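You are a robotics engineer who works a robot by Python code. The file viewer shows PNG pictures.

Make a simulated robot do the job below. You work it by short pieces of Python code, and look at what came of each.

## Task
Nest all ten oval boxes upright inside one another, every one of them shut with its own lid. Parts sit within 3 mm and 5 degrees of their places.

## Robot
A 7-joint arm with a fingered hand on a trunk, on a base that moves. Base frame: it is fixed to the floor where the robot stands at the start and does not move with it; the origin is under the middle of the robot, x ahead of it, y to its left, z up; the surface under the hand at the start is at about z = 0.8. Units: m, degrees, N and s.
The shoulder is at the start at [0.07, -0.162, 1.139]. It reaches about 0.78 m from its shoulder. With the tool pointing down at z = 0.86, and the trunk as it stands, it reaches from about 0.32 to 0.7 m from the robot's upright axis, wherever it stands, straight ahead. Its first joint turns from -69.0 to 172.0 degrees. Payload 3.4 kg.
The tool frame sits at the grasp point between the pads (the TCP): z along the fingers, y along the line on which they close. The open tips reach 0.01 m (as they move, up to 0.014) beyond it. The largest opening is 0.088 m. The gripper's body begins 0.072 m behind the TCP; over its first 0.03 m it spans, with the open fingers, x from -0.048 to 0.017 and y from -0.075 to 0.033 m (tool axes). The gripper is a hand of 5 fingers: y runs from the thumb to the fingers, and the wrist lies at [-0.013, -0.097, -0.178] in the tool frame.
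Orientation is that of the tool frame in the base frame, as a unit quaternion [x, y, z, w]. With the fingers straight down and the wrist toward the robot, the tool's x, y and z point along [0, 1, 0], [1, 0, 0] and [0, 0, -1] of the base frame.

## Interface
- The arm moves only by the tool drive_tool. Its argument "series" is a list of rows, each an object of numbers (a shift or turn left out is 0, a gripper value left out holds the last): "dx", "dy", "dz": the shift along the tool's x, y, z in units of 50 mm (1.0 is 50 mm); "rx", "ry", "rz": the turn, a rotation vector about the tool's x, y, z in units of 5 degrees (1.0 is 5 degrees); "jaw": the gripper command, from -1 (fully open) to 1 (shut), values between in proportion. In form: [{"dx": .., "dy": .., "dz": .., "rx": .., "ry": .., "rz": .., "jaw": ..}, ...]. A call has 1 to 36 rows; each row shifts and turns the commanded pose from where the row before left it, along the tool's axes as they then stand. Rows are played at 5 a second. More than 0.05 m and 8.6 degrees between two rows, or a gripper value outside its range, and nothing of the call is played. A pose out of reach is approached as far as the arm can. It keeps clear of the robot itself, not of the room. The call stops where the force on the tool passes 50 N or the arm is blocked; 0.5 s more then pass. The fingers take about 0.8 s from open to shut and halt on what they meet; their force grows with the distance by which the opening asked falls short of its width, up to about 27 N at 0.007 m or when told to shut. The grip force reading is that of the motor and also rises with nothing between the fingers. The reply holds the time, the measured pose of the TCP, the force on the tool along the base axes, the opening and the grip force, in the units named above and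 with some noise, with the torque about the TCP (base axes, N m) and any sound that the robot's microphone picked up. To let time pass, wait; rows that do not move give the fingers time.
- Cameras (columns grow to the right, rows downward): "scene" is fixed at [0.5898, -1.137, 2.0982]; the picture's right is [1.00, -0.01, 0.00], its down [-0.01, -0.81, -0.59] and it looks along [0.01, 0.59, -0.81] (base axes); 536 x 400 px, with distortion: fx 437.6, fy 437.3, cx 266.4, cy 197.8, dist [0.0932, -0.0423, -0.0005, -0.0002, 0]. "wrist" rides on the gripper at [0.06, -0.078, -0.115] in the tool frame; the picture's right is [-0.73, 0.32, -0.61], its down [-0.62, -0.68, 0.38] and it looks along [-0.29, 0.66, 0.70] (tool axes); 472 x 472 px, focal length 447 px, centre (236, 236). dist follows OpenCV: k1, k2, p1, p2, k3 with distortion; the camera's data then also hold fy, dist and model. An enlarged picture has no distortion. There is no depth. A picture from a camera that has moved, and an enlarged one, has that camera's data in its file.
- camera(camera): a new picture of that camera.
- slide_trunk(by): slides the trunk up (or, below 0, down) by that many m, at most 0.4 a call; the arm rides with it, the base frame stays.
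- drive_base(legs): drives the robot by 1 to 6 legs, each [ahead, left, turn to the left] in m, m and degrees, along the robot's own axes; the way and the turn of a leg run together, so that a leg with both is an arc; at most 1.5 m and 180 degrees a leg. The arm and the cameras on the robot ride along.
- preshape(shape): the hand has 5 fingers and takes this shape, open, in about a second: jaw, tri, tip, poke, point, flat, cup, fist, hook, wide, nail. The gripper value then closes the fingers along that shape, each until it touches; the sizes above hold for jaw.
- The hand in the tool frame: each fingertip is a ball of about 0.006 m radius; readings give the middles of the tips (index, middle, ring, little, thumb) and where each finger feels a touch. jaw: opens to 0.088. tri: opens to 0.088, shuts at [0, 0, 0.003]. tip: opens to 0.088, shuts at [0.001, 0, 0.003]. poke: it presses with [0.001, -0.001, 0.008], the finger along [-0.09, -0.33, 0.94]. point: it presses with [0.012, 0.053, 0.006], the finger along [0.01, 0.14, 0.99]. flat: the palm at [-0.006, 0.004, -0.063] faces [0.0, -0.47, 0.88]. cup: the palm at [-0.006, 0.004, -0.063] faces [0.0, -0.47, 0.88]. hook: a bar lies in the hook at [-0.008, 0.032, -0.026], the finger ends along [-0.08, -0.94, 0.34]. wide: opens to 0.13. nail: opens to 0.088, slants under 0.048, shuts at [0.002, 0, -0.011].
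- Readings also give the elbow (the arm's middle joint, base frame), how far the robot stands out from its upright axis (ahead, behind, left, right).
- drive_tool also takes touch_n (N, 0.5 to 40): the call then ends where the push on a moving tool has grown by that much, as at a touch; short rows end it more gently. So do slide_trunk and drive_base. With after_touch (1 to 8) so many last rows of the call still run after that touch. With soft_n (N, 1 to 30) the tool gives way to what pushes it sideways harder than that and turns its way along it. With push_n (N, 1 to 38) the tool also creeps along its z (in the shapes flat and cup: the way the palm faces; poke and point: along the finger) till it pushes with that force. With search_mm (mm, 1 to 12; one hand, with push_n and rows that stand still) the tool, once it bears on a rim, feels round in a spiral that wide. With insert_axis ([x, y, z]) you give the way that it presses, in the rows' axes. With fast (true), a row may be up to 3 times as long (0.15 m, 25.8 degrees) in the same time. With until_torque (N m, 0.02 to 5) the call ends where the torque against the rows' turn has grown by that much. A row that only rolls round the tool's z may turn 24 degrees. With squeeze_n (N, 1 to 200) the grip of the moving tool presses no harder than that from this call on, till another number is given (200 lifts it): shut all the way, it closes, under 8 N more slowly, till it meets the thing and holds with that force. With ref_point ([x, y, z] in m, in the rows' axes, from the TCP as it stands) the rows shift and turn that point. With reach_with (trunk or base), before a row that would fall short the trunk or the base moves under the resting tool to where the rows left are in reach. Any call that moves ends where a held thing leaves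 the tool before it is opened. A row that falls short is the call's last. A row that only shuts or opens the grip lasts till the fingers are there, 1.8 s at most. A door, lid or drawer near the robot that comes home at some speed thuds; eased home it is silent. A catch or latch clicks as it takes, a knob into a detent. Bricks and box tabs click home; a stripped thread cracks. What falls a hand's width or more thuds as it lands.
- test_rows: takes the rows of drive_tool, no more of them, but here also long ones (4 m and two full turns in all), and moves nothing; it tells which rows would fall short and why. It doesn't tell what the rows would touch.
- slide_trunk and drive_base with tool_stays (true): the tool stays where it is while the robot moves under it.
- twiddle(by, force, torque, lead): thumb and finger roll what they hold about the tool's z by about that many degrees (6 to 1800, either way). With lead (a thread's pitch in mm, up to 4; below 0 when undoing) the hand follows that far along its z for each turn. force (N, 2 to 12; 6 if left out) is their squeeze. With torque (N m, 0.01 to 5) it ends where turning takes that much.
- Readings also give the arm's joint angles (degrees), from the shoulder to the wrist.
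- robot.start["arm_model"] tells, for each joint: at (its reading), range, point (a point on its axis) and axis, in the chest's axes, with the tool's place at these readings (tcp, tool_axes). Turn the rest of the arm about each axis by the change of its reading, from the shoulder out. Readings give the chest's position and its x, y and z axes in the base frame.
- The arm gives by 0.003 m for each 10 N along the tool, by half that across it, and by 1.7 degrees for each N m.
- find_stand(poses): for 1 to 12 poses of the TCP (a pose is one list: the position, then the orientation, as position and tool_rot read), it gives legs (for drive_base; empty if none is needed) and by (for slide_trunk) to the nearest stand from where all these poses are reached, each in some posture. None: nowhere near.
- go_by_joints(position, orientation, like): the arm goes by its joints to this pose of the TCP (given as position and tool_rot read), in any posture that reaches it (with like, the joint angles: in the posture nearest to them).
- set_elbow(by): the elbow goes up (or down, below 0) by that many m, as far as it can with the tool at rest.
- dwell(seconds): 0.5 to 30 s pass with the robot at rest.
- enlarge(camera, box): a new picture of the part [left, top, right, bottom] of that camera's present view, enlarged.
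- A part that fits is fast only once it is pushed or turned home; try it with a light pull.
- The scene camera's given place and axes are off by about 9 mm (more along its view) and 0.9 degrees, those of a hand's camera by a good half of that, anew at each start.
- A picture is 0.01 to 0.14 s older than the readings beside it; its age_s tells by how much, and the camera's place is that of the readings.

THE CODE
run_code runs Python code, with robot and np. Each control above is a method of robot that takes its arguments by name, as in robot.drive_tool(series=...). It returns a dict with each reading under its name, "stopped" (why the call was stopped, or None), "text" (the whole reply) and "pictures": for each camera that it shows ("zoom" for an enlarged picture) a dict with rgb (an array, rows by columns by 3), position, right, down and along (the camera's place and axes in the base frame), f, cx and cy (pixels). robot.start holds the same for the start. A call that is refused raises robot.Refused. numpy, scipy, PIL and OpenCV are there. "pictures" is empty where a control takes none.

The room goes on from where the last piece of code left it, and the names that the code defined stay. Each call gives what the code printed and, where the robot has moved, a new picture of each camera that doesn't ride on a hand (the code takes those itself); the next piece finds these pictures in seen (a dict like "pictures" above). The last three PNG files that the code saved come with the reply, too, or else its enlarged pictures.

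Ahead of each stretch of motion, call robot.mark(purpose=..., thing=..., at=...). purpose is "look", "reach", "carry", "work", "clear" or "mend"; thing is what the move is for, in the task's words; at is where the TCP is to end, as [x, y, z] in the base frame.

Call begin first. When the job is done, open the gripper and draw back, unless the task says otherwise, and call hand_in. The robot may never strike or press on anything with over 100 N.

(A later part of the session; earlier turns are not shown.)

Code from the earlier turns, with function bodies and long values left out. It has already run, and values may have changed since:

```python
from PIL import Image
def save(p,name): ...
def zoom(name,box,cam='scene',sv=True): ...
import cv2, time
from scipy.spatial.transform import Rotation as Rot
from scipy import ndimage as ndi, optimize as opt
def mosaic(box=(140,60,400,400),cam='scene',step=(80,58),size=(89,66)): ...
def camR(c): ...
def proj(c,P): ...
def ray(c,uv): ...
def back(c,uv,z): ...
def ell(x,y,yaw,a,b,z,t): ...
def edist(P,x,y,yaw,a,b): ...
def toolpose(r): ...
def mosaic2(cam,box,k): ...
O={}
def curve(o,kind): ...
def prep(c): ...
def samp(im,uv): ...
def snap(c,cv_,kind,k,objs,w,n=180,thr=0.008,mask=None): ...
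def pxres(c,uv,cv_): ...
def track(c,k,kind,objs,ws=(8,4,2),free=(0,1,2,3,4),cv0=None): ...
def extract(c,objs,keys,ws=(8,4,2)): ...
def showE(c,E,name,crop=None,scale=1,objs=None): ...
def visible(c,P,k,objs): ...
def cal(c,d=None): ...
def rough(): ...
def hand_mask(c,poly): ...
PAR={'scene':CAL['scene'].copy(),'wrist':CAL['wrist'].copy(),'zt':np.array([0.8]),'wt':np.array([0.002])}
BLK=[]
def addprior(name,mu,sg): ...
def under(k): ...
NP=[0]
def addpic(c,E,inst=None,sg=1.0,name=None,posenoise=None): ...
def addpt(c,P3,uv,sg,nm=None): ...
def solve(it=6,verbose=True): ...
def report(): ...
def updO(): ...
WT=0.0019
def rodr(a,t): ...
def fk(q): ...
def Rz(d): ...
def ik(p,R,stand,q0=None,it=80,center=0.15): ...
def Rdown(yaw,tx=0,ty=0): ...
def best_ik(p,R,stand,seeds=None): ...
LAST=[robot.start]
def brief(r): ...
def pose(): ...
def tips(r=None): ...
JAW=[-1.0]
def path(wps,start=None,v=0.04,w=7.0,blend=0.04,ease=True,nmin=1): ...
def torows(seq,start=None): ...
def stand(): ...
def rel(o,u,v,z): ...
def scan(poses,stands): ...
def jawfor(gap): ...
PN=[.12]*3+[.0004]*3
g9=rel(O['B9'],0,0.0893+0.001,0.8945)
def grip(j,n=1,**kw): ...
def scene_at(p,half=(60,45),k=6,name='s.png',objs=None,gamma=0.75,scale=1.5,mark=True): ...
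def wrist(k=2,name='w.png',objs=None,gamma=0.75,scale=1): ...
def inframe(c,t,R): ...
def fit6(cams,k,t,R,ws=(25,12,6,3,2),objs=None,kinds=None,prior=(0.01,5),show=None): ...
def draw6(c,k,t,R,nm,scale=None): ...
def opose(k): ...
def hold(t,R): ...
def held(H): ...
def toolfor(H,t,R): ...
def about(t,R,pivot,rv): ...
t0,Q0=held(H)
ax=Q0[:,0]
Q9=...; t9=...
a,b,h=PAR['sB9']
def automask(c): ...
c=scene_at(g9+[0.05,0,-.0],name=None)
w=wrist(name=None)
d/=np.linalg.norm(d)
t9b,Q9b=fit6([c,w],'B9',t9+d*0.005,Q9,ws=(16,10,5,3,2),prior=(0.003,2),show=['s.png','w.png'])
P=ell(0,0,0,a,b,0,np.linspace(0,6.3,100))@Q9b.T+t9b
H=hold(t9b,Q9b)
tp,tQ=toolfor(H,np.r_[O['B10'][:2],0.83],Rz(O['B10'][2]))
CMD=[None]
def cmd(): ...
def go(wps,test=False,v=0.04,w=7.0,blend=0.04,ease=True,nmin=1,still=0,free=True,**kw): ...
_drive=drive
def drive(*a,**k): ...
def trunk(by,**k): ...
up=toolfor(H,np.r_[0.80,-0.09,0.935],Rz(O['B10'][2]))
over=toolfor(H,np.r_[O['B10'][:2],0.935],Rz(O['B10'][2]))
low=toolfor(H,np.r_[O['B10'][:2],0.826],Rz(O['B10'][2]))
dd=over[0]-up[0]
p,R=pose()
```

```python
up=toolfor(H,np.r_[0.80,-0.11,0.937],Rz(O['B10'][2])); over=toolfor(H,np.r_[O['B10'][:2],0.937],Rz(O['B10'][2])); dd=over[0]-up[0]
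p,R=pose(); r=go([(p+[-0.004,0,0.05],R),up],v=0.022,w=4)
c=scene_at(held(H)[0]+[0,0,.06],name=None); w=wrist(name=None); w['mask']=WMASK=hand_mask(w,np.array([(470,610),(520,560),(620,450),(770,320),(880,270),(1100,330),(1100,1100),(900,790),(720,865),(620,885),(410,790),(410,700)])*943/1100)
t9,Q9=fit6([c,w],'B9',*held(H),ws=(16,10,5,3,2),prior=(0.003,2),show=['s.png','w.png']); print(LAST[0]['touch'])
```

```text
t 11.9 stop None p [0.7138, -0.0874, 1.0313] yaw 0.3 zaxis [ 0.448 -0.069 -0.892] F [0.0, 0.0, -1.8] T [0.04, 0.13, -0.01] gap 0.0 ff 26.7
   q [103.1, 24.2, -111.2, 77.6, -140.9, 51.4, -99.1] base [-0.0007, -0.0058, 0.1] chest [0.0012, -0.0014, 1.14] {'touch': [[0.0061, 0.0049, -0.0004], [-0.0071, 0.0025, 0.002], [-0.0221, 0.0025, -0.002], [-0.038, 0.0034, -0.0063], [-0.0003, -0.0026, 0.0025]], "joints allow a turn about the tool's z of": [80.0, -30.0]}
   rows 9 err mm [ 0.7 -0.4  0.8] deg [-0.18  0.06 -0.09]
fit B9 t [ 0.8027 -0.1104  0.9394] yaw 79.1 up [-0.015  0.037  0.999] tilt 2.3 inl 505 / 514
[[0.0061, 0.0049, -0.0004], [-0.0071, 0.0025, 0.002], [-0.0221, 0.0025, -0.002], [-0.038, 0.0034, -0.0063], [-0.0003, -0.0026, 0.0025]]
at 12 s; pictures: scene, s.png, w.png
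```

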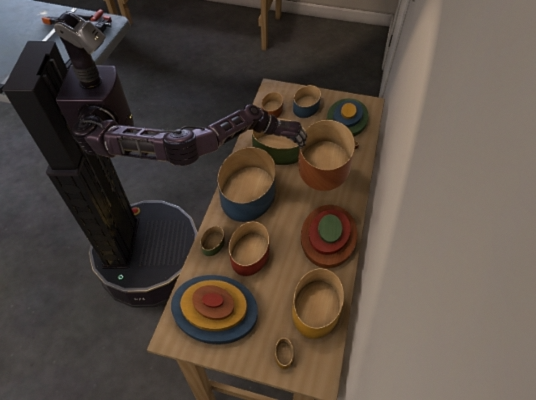

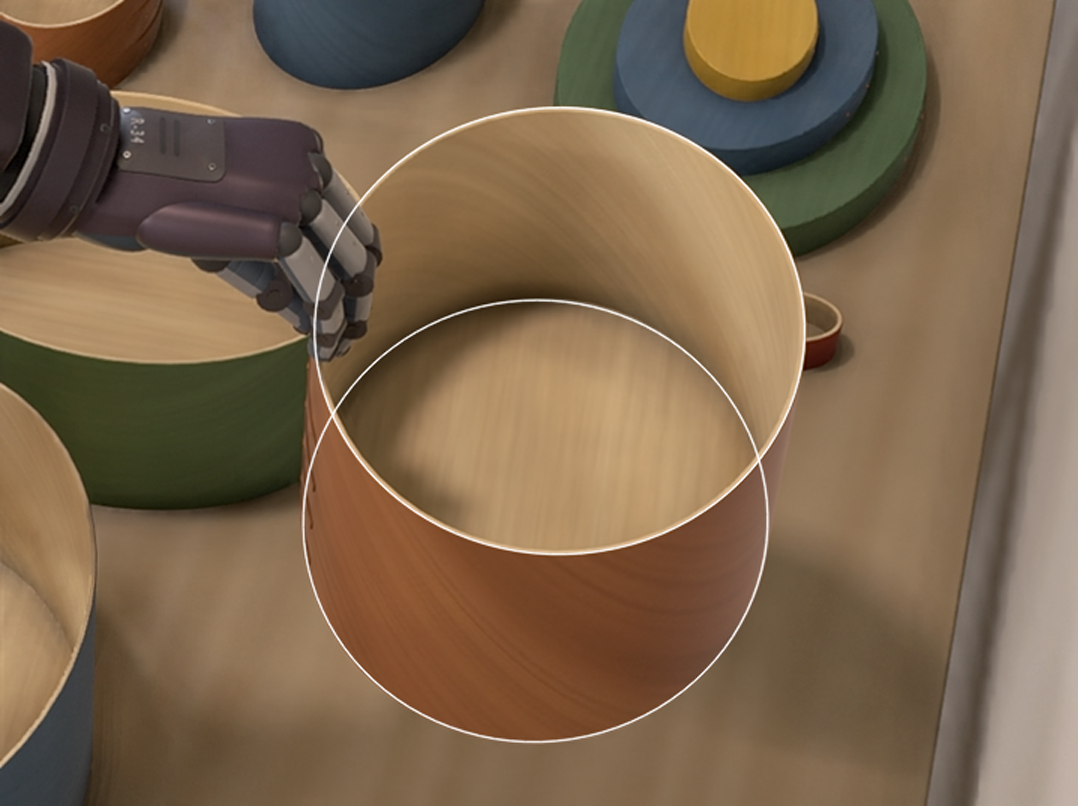

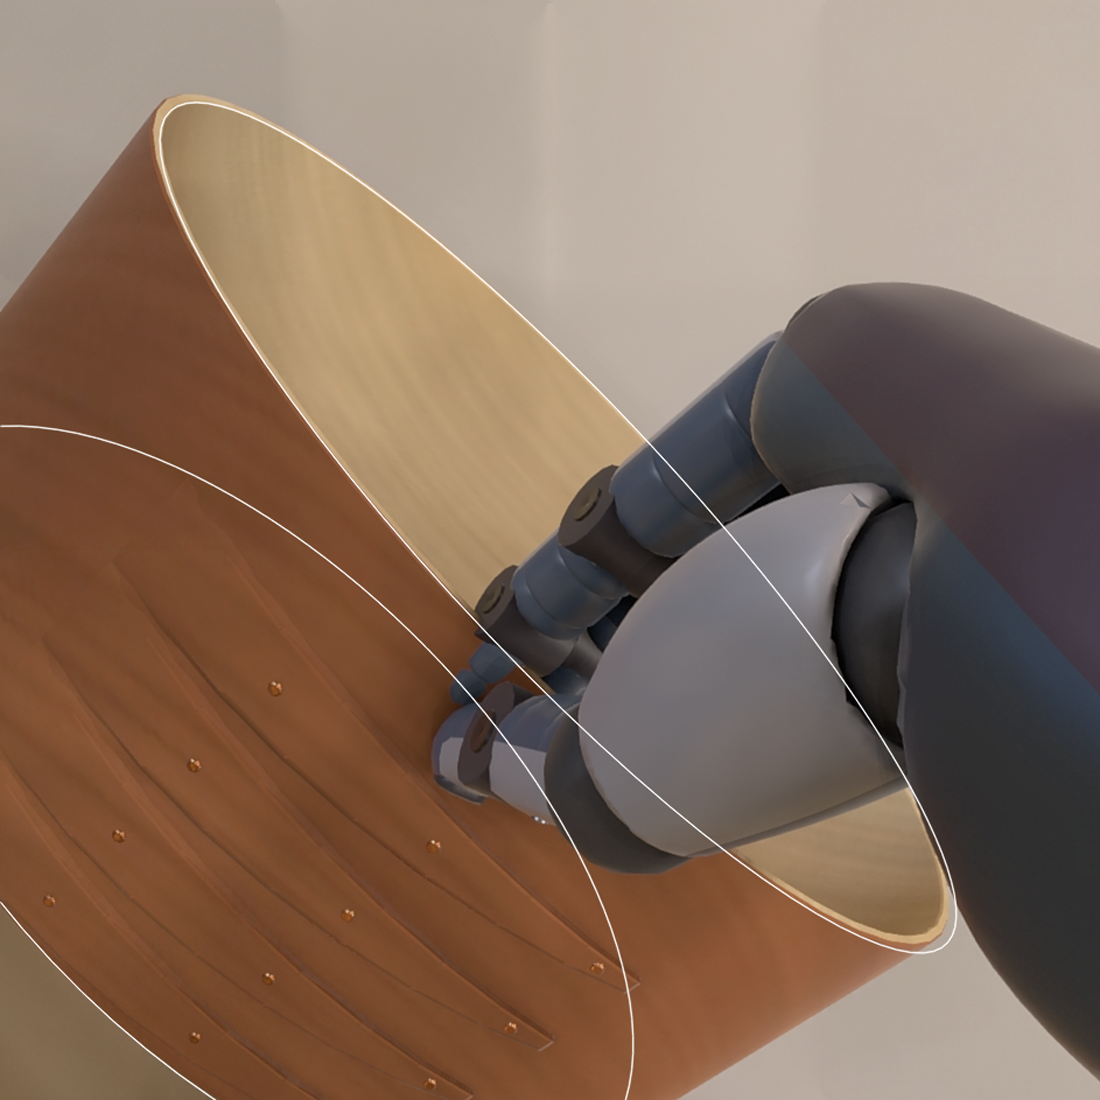

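```python
H=hold(t9,Q9); s_=stand(); dd=O['B10'][:2]-t9[:2]
r=drive(s_[0]+dd[0],s_[1]+dd[1],s_[2]); print(r.get('touch'))
def meas6(k,H,ws=(16,10,5,3,2),half=(60,50),show=('s.png','w.png'),mask=None,objs=None,prior=(0.003,2),dz=0.05):
    c=scene_at(held(H)[0]+[0,0,dz],half=half,name=None); w=wrist(name=None); w['mask']=mask
    t,Q=fit6([c,w],k,*held(H),ws=ws,prior=prior,show=show,objs=objs); return t,Q,c,w
t9,Q9,c,w=meas6('B9',H,mask=WMASK); print(held(H)[0])
im=Image.open('w.png'); v=dict(w); showE(v,{},'w2.png',objs={'B10':O['B10'],'B8':O['B8']})
```

```text
t 14.4 stop None p [0.4383, -0.1061, 1.031] yaw 0.2 zaxis [ 0.447 -0.07  -0.892] F [-0.5, 0.0, -1.5] T [0.06, 0.13, -0.01] gap 0.0 ff 27.4
   q [103.1, 24.2, -111.2, 77.6, -140.9, 51.5, -99.1] base [-0.278, -0.0183, -0.3] chest [-0.2734, -0.0185, 1.1399] {'touch': [[0.006, 0.0049, 0.001], [-0.0096, 0.0011, 0.0013], [-0.0225, 0.0028, -0.0017], [-0.0382, 0.0044, -0.006], [0.0005, -0.0014, 0.0027]]}
[[0.006, 0.0049, 0.001], [-0.0096, 0.0011, 0.0013], [-0.0225, 0.0028, -0.0017], [-0.0382, 0.0044, -0.006], [0.0005, -0.0014, 0.0027]]
fit B9 t [ 0.5277 -0.1275  0.9376] yaw 78.8 up [-0.013  0.039  0.999] tilt 2.4 inl 617 / 628
[ 0.52705429 -0.12938675  0.93902154]
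at 14 s; pictures: scene, s.png, w.png, w2.png
```

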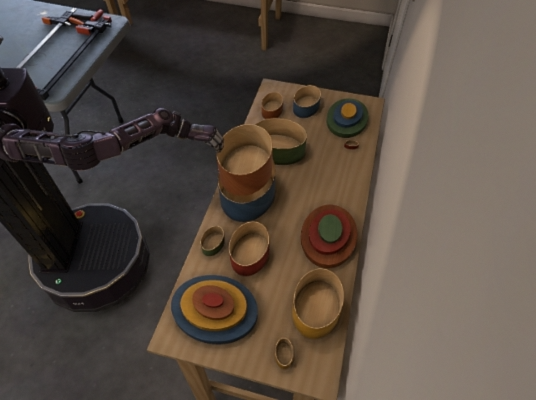

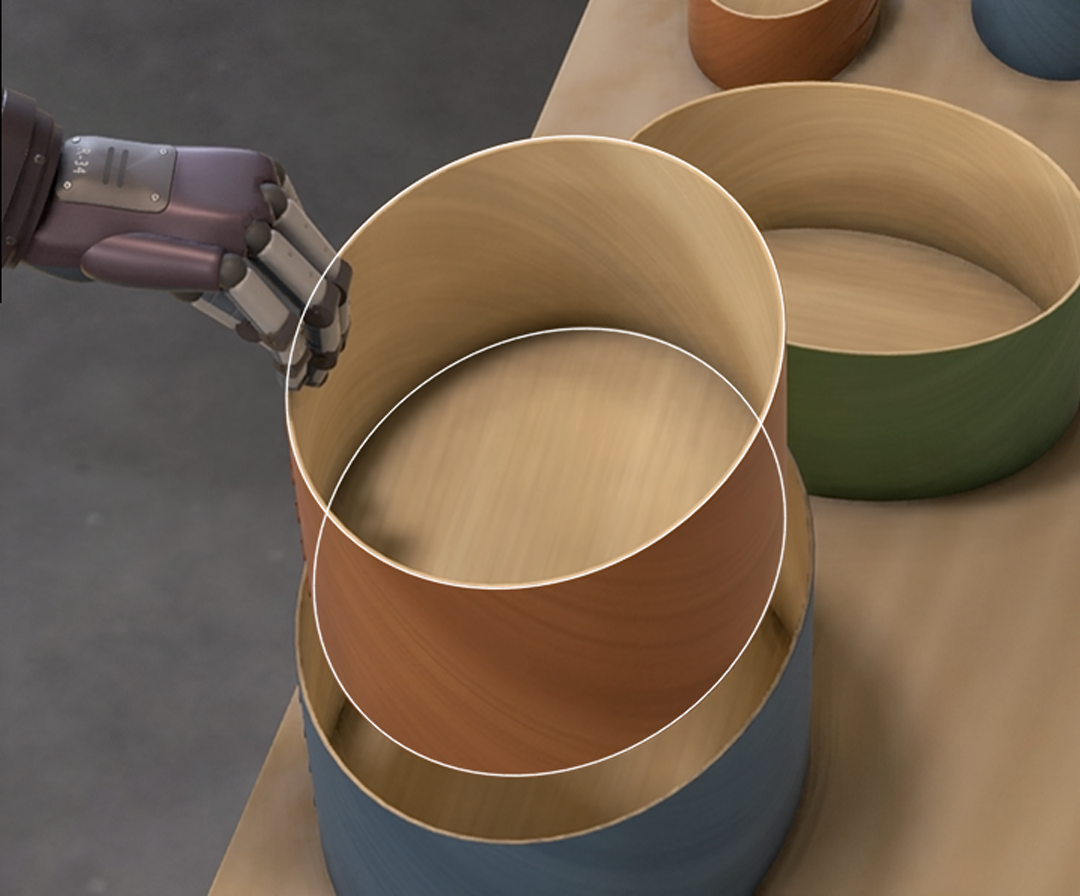

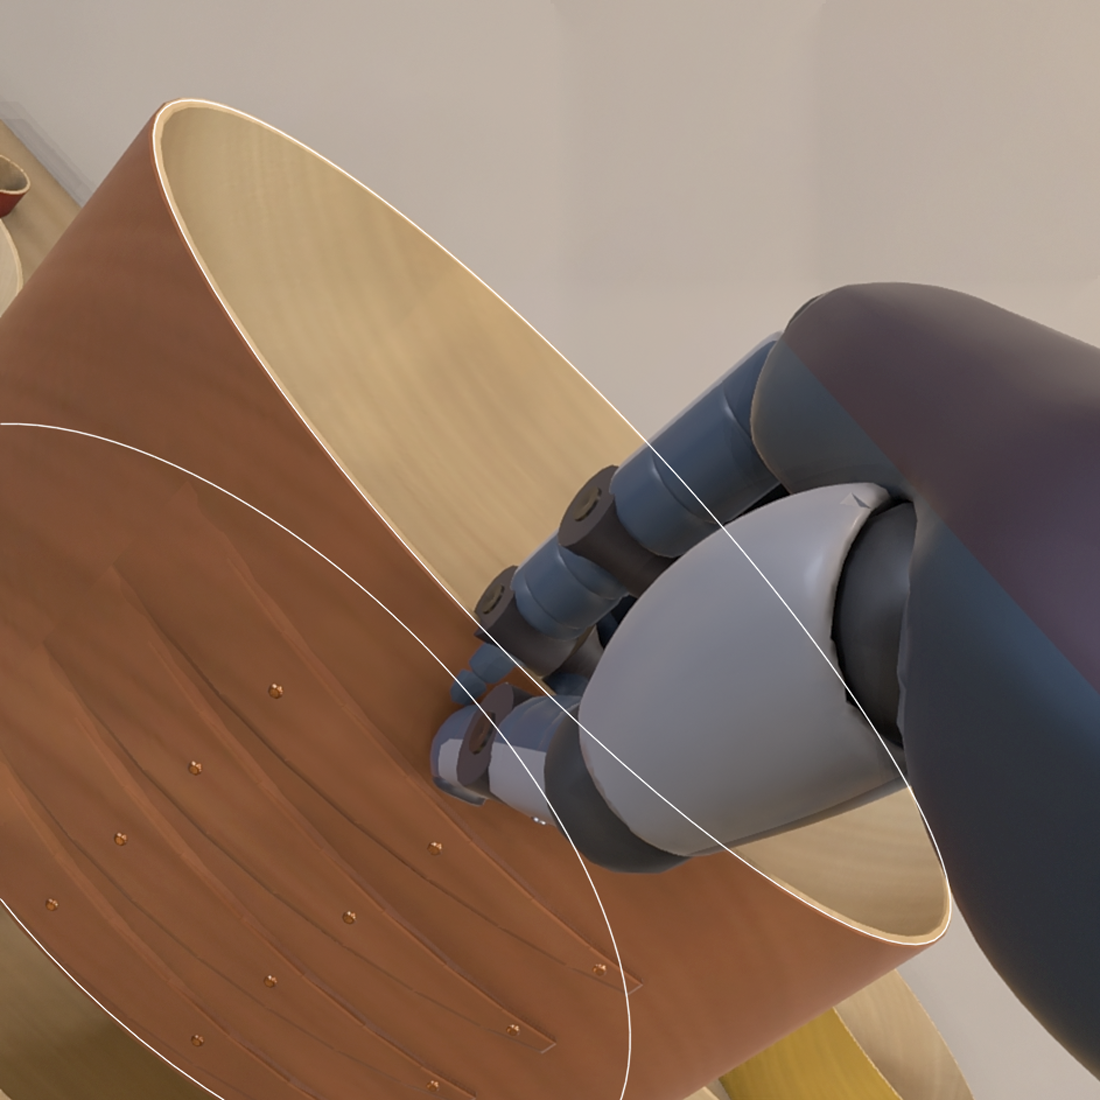

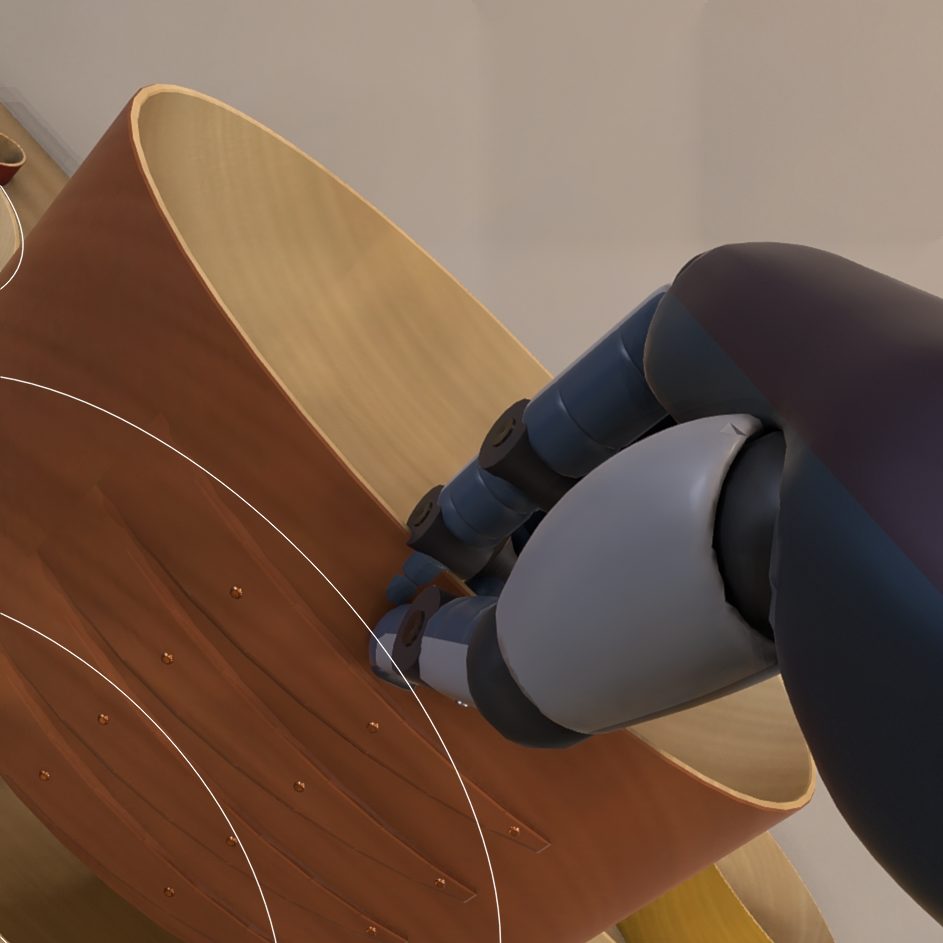

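```python
H=hold(t9,Q9); NC=O['B10'][:2].copy(); NY=O['B10'][2]; NR=Rz(NY); NU=NR[:,0]; NN=-NR[:,1]
print('tips in box',np.round(((tips()-t9)@Q9-[0,b,h])*1000,1))
def tilted(k,zrim,shift,tilt):
    a,b,h=PAR['s'+k]; t=np.r_[NC,zrim-h]+NN*shift; return about(t,NR,t+[0,0,h]-NN*b,np.radians(tilt)*NU)
w1=toolfor(H,np.r_[NC,0.905],NR); w2=toolfor(H,*tilted('B9',0.936,0.005,3.5))
go([w1,w2],v=0.015,test=True)
r=go([w1,w2],v=0.015,w=3)
t9,Q9,c,w=meas6('B9',H,mask=WMASK,objs={'B10':O['B10']}); print(held(H)[0], tips()[4])
```

```text
tips in box [[  5.4  -6.   -9.3]
 [ -7.   -7.7  -9.3]
 [-22.1  -9.   -3.9]
 [-34.8  -7.    6.4]
 [ -0.    3.6 -11.6]]
9 every row is in reach
t 16.9 stop None p [0.4468, -0.1044, 0.9276] yaw -4.5 zaxis [ 0.383 -0.048 -0.923] F [0.6, -0.4, -1.5] T [0.05, 0.2, 0.02] gap 0.0 ff 26.8
   q [91.5, 20.0, -111.8, 68.0, -146.3, 47.7, -92.3] base [-0.278, -0.0184, -0.3] chest [-0.2735, -0.0185, 1.1399] {'touch': [[0.0055, 0.0053, 0.0011], [-0.0086, 0.0013, 0.0023], [-0.0212, 0.0022, -0.0031], [-0.0383, 0.0032, -0.0049], [0.0002, -0.0013, 0.0026]], "joints allow a turn about the tool's z of": [60.0, -30.0]}
   rows 9 err mm [ 0.5  1.7 -0.6] deg [-0.07 -0.27 -0.08]
fit B9 t [ 0.5299 -0.1284  0.8294] yaw 74.7 up [ 0.037 -0.029  0.999] tilt 2.7 inl 438 / 457
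[ 0.5284734  -0.12590366  0.82737385] [ 0.44283093 -0.10371696  0.9239682 ]
at 17 s; pictures: scene, s.png, w.png
```

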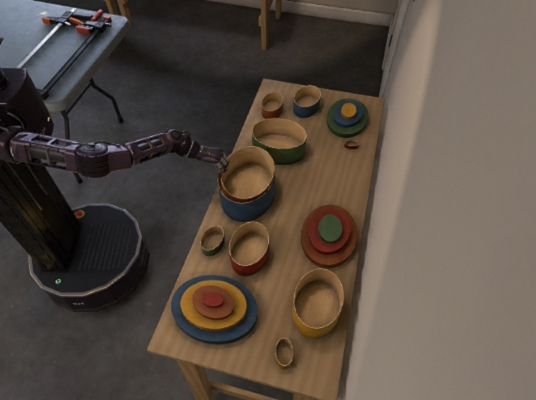

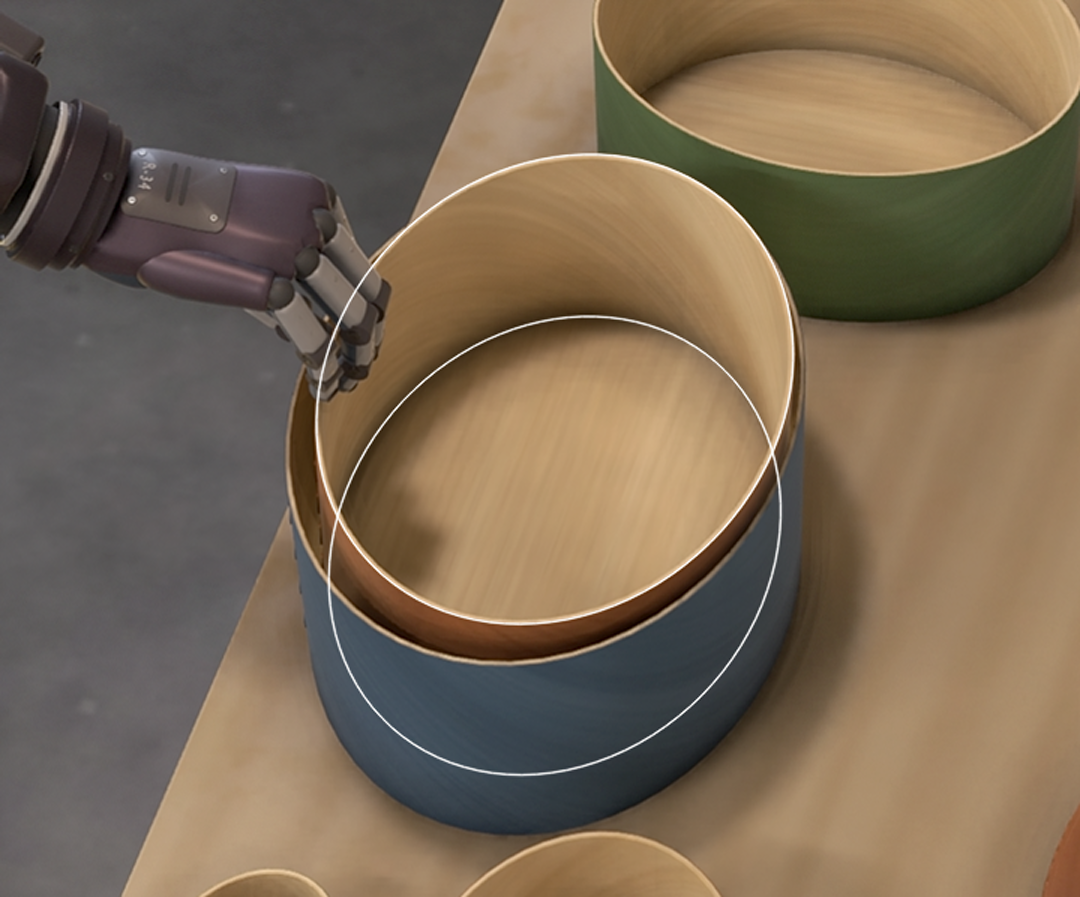

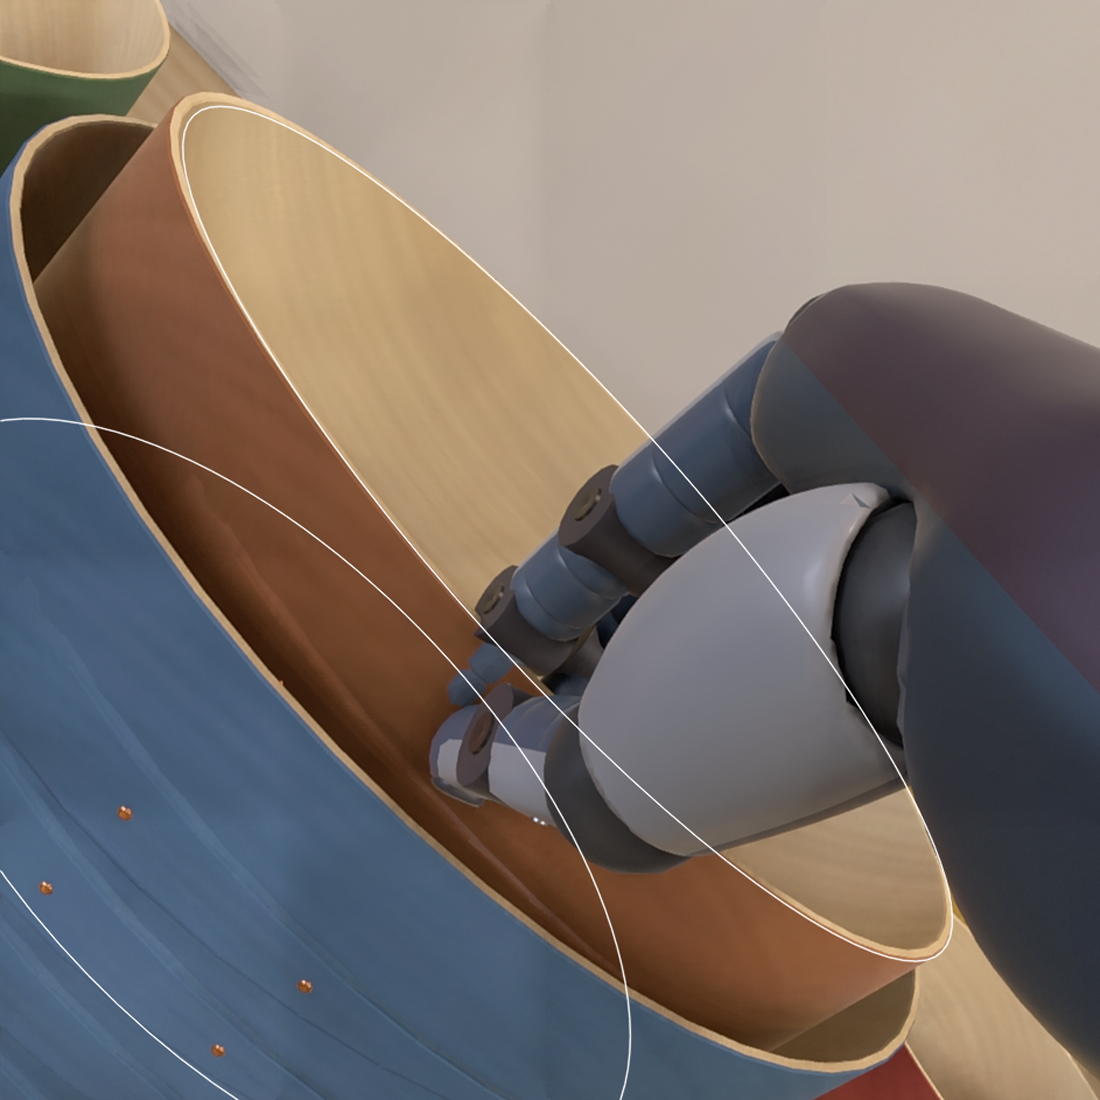

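```python
p,R=cmd(); r=go([(p+[0,0,-0.003],R)],v=0.003)
robot.mark(purpose='clear',thing='orange box 9',at=(p+[0,0,-0.003]).tolist())
r=grip(jawfor(0.009),n=2); print(r['text'] if 'sound' in r['text'] else '')
FL=0.003
def nestfit(keys,cams,ws=(6,3,2),show=None,zfree=False,objs=None):
    """x,y,yaw (and z) of upright things from their top edges"""
    for k in keys:
        o=O[k].copy(); kinds=['ro','ri'] if k[0]=='B' else ['to']
        for w in ws:
            obs=[(c,kd,snap(c,curve(o,kd),kd,k,{j:O[j] for j in (objs or keys)},w*c['f']/np.linalg.norm(c['position']-np.r_[o[:2],o[6]])/1600)) for c in cams for kd in kinds]
            obs=[x for x in obs if len(x[2])]
            def mk(p): q=o.copy(); q[:3]+=p[:3]; q[5:7]+=p[3]; return q
            f=lambda p:np.concatenate([(pxres(c,uv,curve(mk(p),kd))-{'ro':.3,'ri':-.3}.get(kd,0))/(2 if c['cam']=='wrist' else 1) for c,kd,uv in obs]+[[p[3]/(0.01 if zfree else 1e-6)]])
            s=opt.least_squares(f,np.zeros(4),x_scale=[.001,.001,1,.001],loss='cauchy',f_scale=max(w/5,.5)); o=mk(s.x)
        O[k]=o; d=NR.T@np.r_[o[:2]-NC,0]*1000
        print(k,'along %.1f far %.1f mm yaw %.1f ztop %.4f'%(d[0],-d[1],(o[2]-NY+90)%180-90,o[6]),'inl',int((np.abs(s.fun)<1).sum()),'/',len(s.fun))
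    if show:
        for c,nm in zip(cams,show):
            v=dict(c); v['rgb']=(255*(c['rgb']/255.)**.75).astype(np.uint8).copy(); sc=min(2,1100/c['rgb'].shape[1]); im=cv2.resize(v['rgb'],None,fx=sc,fy=sc,interpolation=cv2.INTER_CUBIC)
            for k in keys:
                o=O[k]; P=ell(*o[:5],o[6],np.linspace(0,2*np.pi,72,endpoint=False)); P=P[(P-c['position'])@c['along']>0.02]
                for u in (proj(c,P)+.5)*sc-.5: cv2.circle(im,(int(round(u[0])),int(round(u[1]))),1,(0,255,0),-1)
            Image.fromarray(im).save(nm)
def place(k,z0,d=(0,0),dy=0):
    a,b,h=PAR['s'+k]; O[k]=np.r_[NC+NU[:2]*d[0]+NN[:2]*d[1],NY+dy,a,b,z0,z0+h]
place('B9',0.8007+FL,(0,-0.004))
c=scene_at(np.r_[NC,0.89],half=(40,40),name='s0.png',scale=2); w=wrist()
```

```text
t 17.7 stop None p [0.4459, -0.1056, 0.9262] yaw -4.5 zaxis [ 0.383 -0.048 -0.923] F [-0.4, 0.3, -1.4] T [0.04, 0.14, -0.03] gap 0.0 ff 27.1
   q [91.2, 20.1, -111.8, 68.1, -146.8, 47.7, -91.8] base [-0.278, -0.0184, -0.3] chest [-0.2736, -0.0185, 1.1399] {'touch': [[0.0058, 0.0051, 0.0013], [-0.0087, 0.0009, 0.0015], [-0.022, 0.002, -0.0024], [-0.0381, 0.0032, -0.0046], [0.0002, -0.002, 0.0032]], "joints allow a turn about the tool's z of": [60.0, -30.0]}
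   rows 4 err mm [-0.6 -0.4  1.3] deg [-0.03 -0.13 -0.04]
t 19.3 stop None p [0.4446, -0.1054, 0.927] yaw -4.6 zaxis [ 0.381 -0.046 -0.923] F [1.1, 0.3, 1.5] T [0.0, 0.0, 0.02] gap 0.0087 ff 0.1
   q [91.2, 20.0, -111.8, 67.9, -146.5, 47.6, -92.1] base [-0.278, -0.0184, -0.3] chest [-0.2748, -0.0186, 1.1401] {'mean force': [0.3, -0.03, 0.39], 'touch': [None, None, None, None, [0.0031, -0.0161, 0.0068]], "joints allow a turn about the tool's z of": [60.0, -30.0]}
   tips [[0.0059, 0.0107, 0.0027], [-0.0101, 0.011, 0.0035], [-0.0227, 0.0112, 0.0], [-0.0362, 0.0126, -0.01], [0.0002, -0.0098, 0.0029]]
at 19 s; pictures: scene, s0.png, w.png
```

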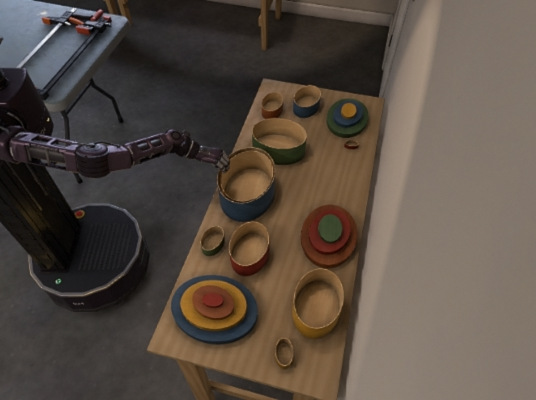

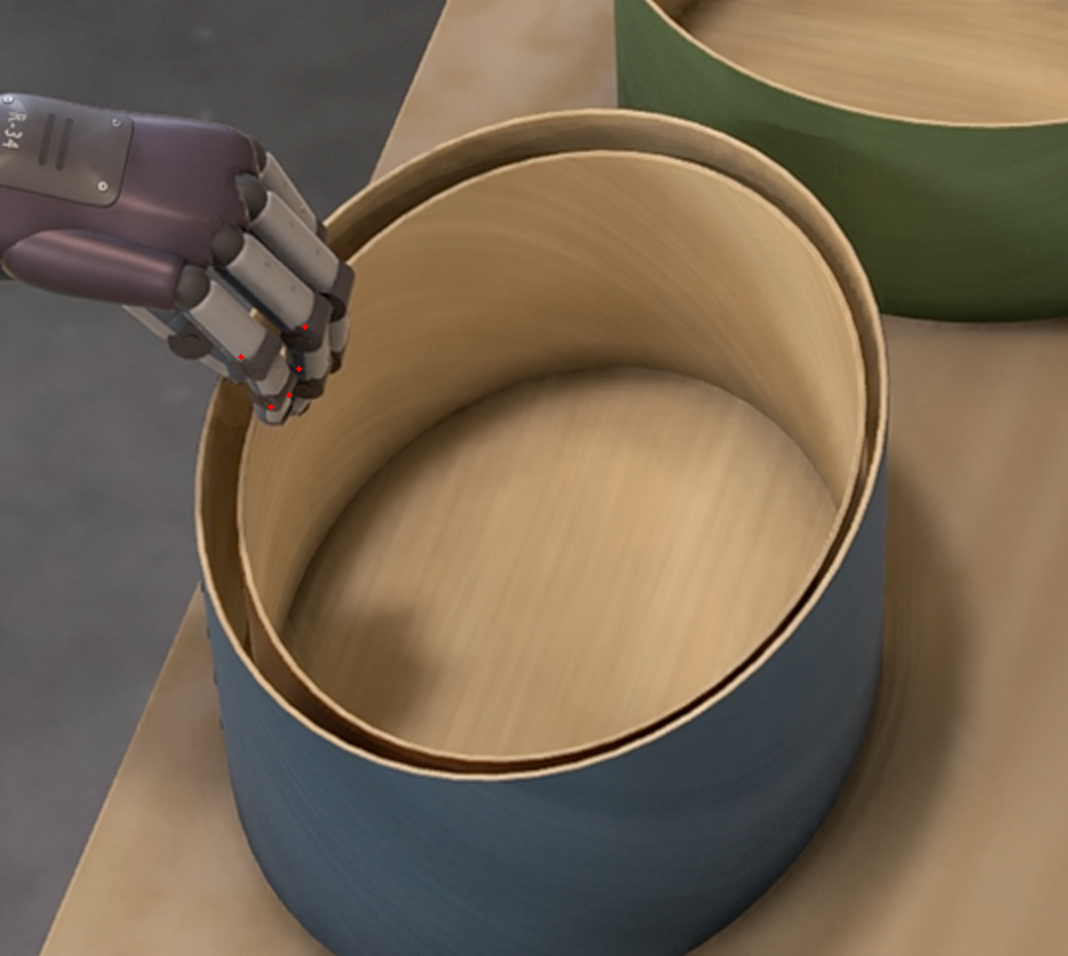

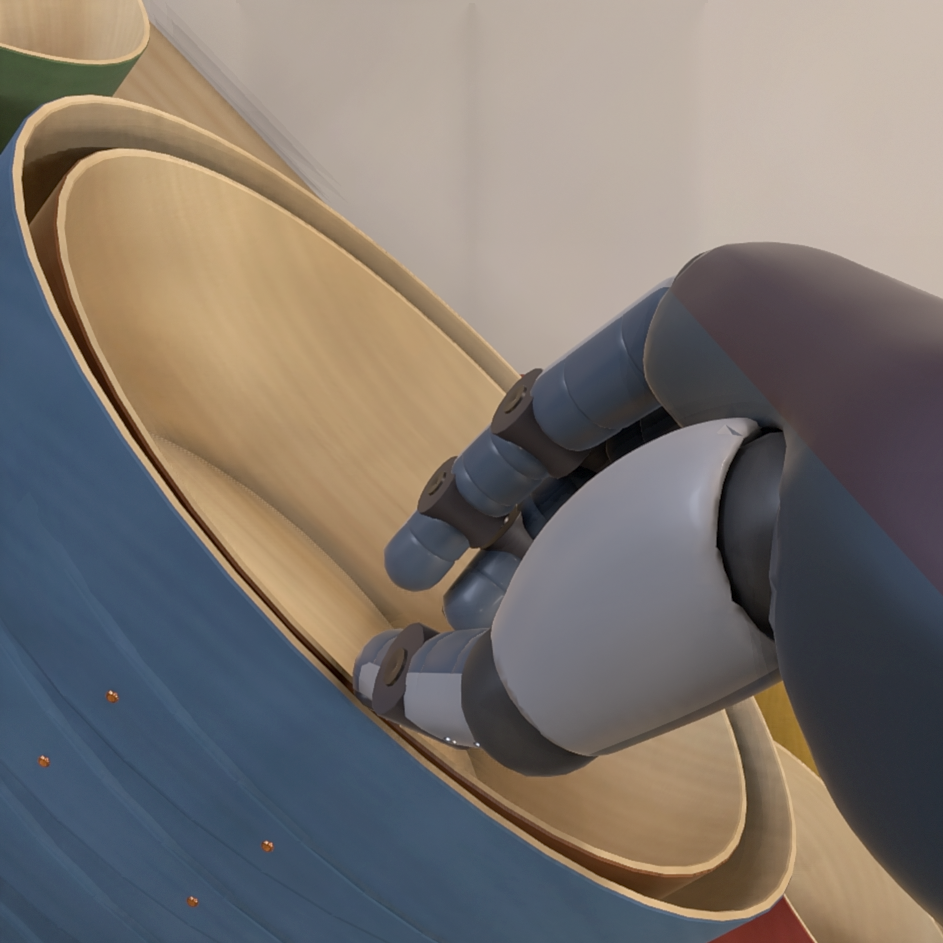

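```python
place('B9',0.8007+FL,(0,0.002))
nestfit(['B10','B9'],[c],ws=(6,4,2),show=['s.png'])
w3=wrist(k=3,name=None); w3['raw']['mask']=w3['mask']=hand_mask(w3,np.array([(375,560),(430,460),(510,370),(660,275),(750,230),(943,290),(943,943),(780,690),(590,785),(470,760),(345,700),(350,630),(440,600)])*1.5)
def addnest(cams,keys,tag,ws=(8,4,2),zname=None,pn=None):
    inst={}
    for k in keys:
        PAR['p'+k+tag]=O[k][:3].copy()
        if k=='B10': inst[k]=('p'+k+tag,[])
        else: PAR['z'+k+tag]=np.array([O[k][5]-PAR['zt'][0]]); inst[k]=('p'+k+tag,'z'+k+tag)
    for c_ in cams:
        E={}
        for k in keys:
            kd='ro' if k[0]=='B' else 'to'
            uv,cv_=track(c_,k,kd,{j:O[j] for j in keys},ws); E[k,kd]=uv
            if k[0]=='B': cv_[3:5]-=WT; E[k,'ri']=track(c_,k,'ri',{j:O[j] for j in keys},(3,2),cv0=cv_)[0]
        addpic(c_,E,inst,posenoise=PN if c_['cam']=='wrist' else None,sg=2 if c_['cam']=='wrist' else 1); showE(c_,E,c_['cam'][0]+'.png',scale=min(1.5,1100/c_['rgb'].shape[1]))
    return inst
addnest([c,w3],['B10','B9'],'n1',ws=(10,5,3)); SD=solve(4)
for k in('B10','B9'): print(k,PAR['p'+k+'n1'],PAR['s'+k],PAR.get('z'+k+'n1'))
print(PAR['pB10'],PAR['npic%d'%NP[0]])
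```

```text
B10 along -0.6 far -1.7 mm yaw -0.2 ztop 0.9144 inl 337 / 339
B9 along 0.8 far 0.7 mm yaw -0.9 ztop 0.9068 inl 320 / 333
cost 409.9
scene [-0.7134  0.1587  0.1346  0.0038 -0.0094  0.0009] +- [0.0411 0.0761 0.0771 0.0023 0.0012 0.0025]
wrist [-0.165  -0.3833 -0.3854  0.0055  0.0036 -0.0038] +- [0.0952 0.0941 0.0858 0.0004 0.0004 0.0006]
zt [0.8008] +- [0.0006]
wt [0.0015] +- [0.0001]
B10 [ 0.52702373 -0.1274394  75.17244867] [0.13044174 0.09919074 0.11370925] None
B9 [ 0.52979877 -0.12765535 74.69425297] [0.11902932 0.09003216 0.10311142] [0.00407328]
[ 0.52892527 -0.1275437  75.48313265] [-2.46296719e-02  2.14399773e-03 -5.91659676e-02 -5.27253517e-05
  2.94525288e-05  7.72532566e-05]
at 19 s; pictures: s.png, w.png
```

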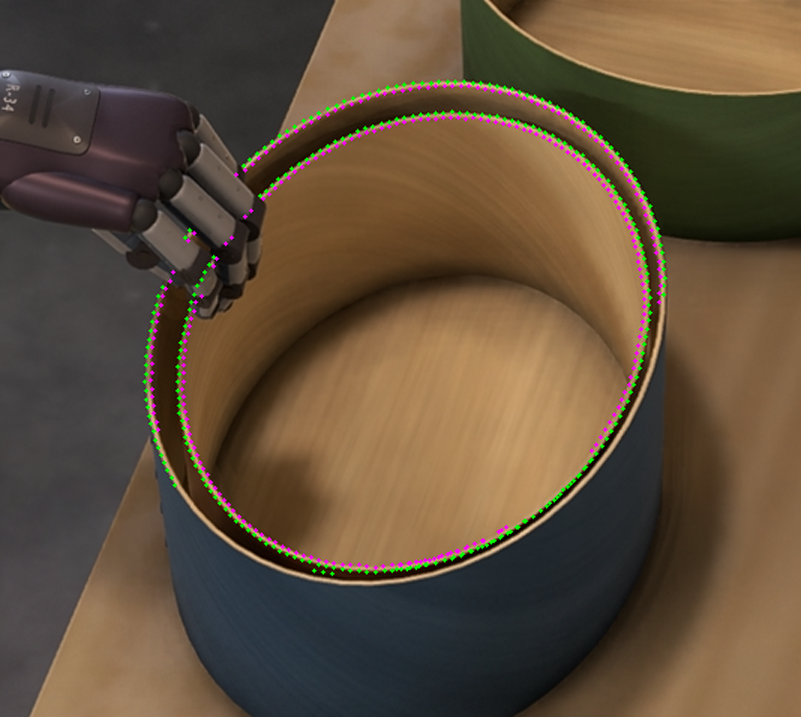

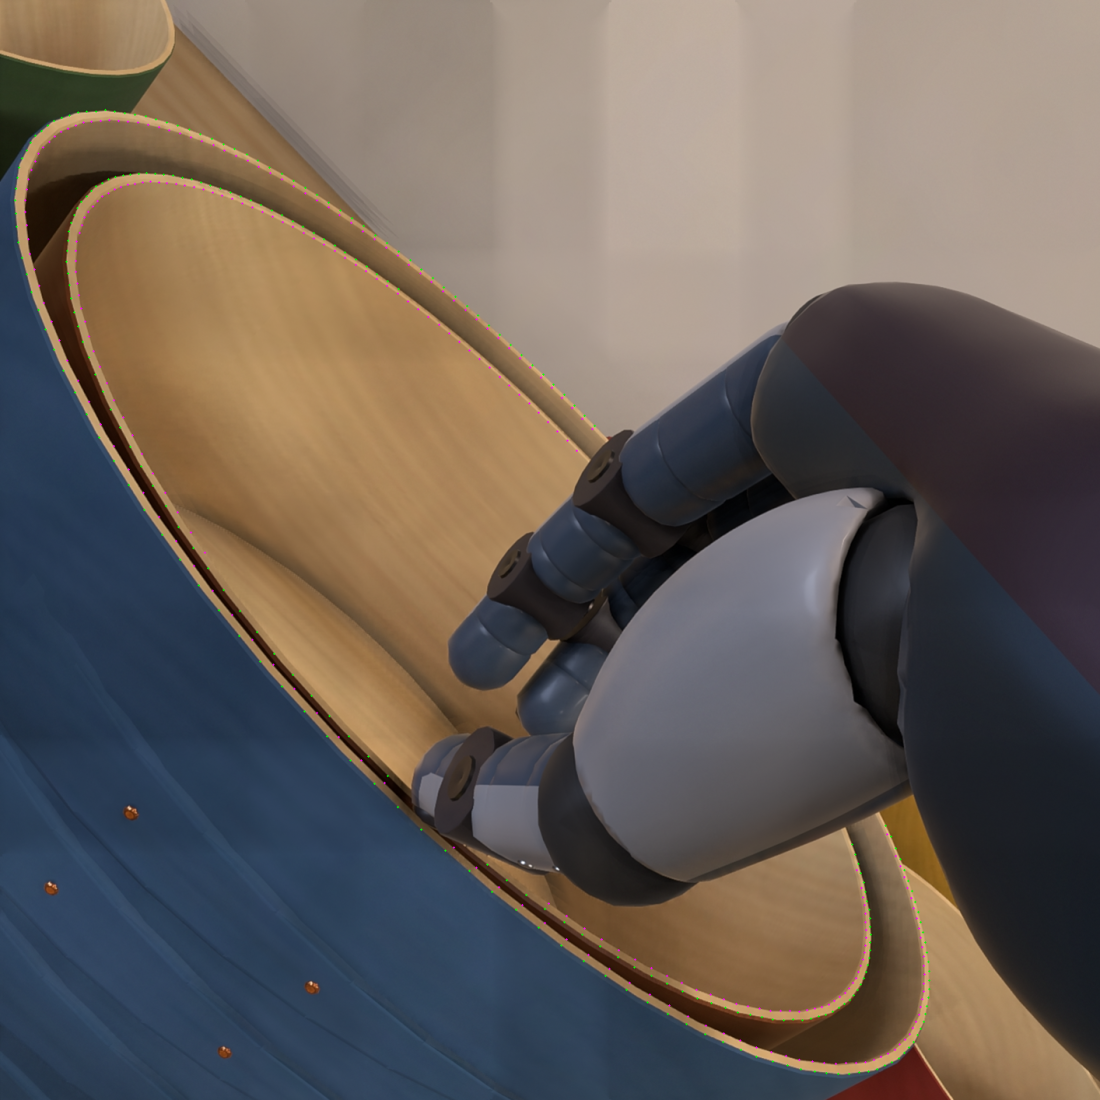

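```python
# redo the last scene observations with model-based snapping
BLK[:]=[b for b in BLK if not (b[3].startswith('pic%d'%(NP[0]-1)) and b[2])]
def sync(keys,tag):
    for k in keys:
        a,b,h=PAR['s'+k]; z0=PAR['zt'][0]+(PAR['z'+k+tag][0] if 'z'+k+tag in PAR else 0); O[k]=np.r_[PAR['p'+k+tag],a,b,z0,z0+h]
def snapE(c_,keys,w=2.5):
    return {(k,kd):snap(c_,curve(O[k],kd),kd,k,{j:O[j] for j in keys},w) for k in keys for kd in(['ro','ri'] if k[0]=='B' else ['to'])}
sync(['B10','B9'],'n1'); WT=0.0017
addpic(c,snapE(cal(c),['B10','B9']),{'B10':('pB10n1',[]),'B9':('pB9n1','zB9n1')}); SD=solve(3)
MOVED={'B10','B9'}
def updO():
    for k in O:
        if k in MOVED: O[k][3:5]=PAR['s'+k][:2]; continue
        a,b,h=PAR['s'+k]; z0=PAR['zt'][0]+sum(PAR['s'+u][2] for u in under(k)); O[k]=np.r_[PAR['p'+k],a,b,z0,z0+h]
updO(); sync(['B10','B9'],'n1'); FL=0.004
def setnest():
    global NC,NY,NR,NU,NN
    NC=O['B10'][:2].copy(); NY=O['B10'][2]; NR=Rz(NY); NU=NR[:,0]; NN=-NR[:,1]
setnest(); d=O['B9'][:2]-NC; print(d@NU[:2],d@NN[:2],PAR['zB9n1'],O['B9'],O['B10'])
Rp=Rdown(NY-90,-8); it=np.array([0.0047,0.0279,0.0023])
wall=np.r_[O['B9'][:2],0]-NN*(O['B9'][4]-WT)
def tcp_for(tip_world,tip_tool,R): return tip_world-R@tip_tool
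a0=tcp_for(wall+NU*0.003+NN*0.012+[0,0,0.93],it,Rp); a1=tcp_for(wall+NU*0.003+NN*0.0095+[0,0,O['B9'][6]-0.004],it,Rp); a2=tcp_for(wall+NU*0.003+NN*(0.006-d@NN[:2]-0.0003)+[0,0,O['B9'][6]-0.004],it,Rp)
p,R=cmd(); print(p,a0,a1,a2)
WP=[(p+[0.003,0,0.012],R,jawfor(0.012)),(a0+[0,0,0.008],Rp,jawfor(0.045)),(a1,Rp)]
go(WP+[(a2,Rp)],test=True,v=0.012,w=5,blend=0.008)
```

```text
cost 391.5
scene [-7.011e-01  1.546e-01  1.367e-01  3.700e-03 -9.700e-03  7.000e-04] +- [0.0405 0.0761 0.077  0.0023 0.0012 0.0025]
wrist [-0.1623 -0.3958 -0.3817  0.0054  0.0036 -0.0037] +- [0.095  0.0939 0.0856 0.0004 0.0004 0.0006]
zt [0.8008] +- [0.0006]
wt [0.0015] +- [0.0001]
0.0005888276582688474 0.0026171010961846953 [0.00411726] [ 0.52978791 -0.12777591 74.72071202  0.11902011  0.09003645  0.80488553
  0.90801189] [ 0.52710702 -0.12768224 75.31890904  0.13048117  0.09924971  0.80076828
  0.91447995]
[ 0.44621751 -0.10541524  0.92555726] [ 0.42847679 -0.10299055  0.92839469] [ 0.42605841 -0.10235695  0.90240658] [ 0.41985082 -0.10073061  0.90240658]
10 every row is in reach
at 19 s; pictures: scene
```

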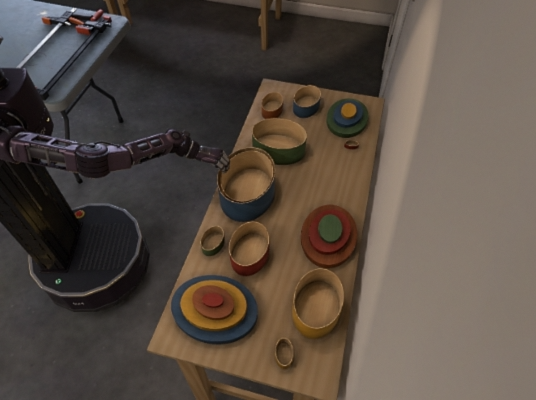

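```python
robot.mark(purpose='work',thing='orange box 9',at=a2.tolist())
r=go(WP,v=0.012,w=5,blend=0.008)
r=go([(a2,Rp)],v=0.002,still=1,free=False); print(r['fingertips'])
c=scene_at(np.r_[NC,0.89],half=(40,40),name=None)
nestfit(['B10','B9'],[c],ws=(4,3,2),show=['s.png'])
```

```text
t 21.7 stop None p [0.4259, -0.1025, 0.9028] yaw -14.5 zaxis [ 0.132 -0.037 -0.991] F [0.2, 0.3, -0.6] T [0.0, -0.03, -0.03] gap 0.0432 ff 0.0
   q [90.8, 14.9, -110.1, 59.2, -125.1, 55.2, -101.9] base [-0.278, -0.0184, -0.3] chest [-0.2744, -0.0185, 1.1401] {"joints allow a turn about the tool's z of": [40.0, -40.0]}
   rows 10 err mm [-0.2 -0.1  0.4] deg [-0.1   0.17  0.18]
t 23.1 stop None p [0.4198, -0.1015, 0.9019] yaw -14.5 zaxis [ 0.133 -0.035 -0.99 ] F [1.1, 0.3, -0.1] T [0.01, -0.01, 0.0] gap 0.0448 ff 0.0
   q [91.3, 15.7, -110.3, 61.9, -126.0, 56.3, -100.1] base [-0.278, -0.0184, -0.3] chest [-0.2743, -0.0185, 1.1401] {'touch': [None, None, [-0.0242, 0.0242, 0.0006], None, None], "joints allow a turn about the tool's z of": [40.0, -40.0]}
   rows 7 err mm [-0.1 -0.8 -0.5] deg [-0.04  0.08  0.19]
[[0.005, 0.0281, 0.0034], [-0.0099, 0.029, 0.0027], [-0.0238, 0.0289, -0.0006], [-0.0363, 0.0301, -0.0096], [-0.0009, -0.0294, 0.0035]]
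B10 along 0.0 far 0.0 mm yaw -0.0 ztop 0.9145 inl 331 / 336
B9 along -0.0 far -0.4 mm yaw -1.2 ztop 0.9080 inl 328 / 336
at 23 s; pictures: scene, s.png
```

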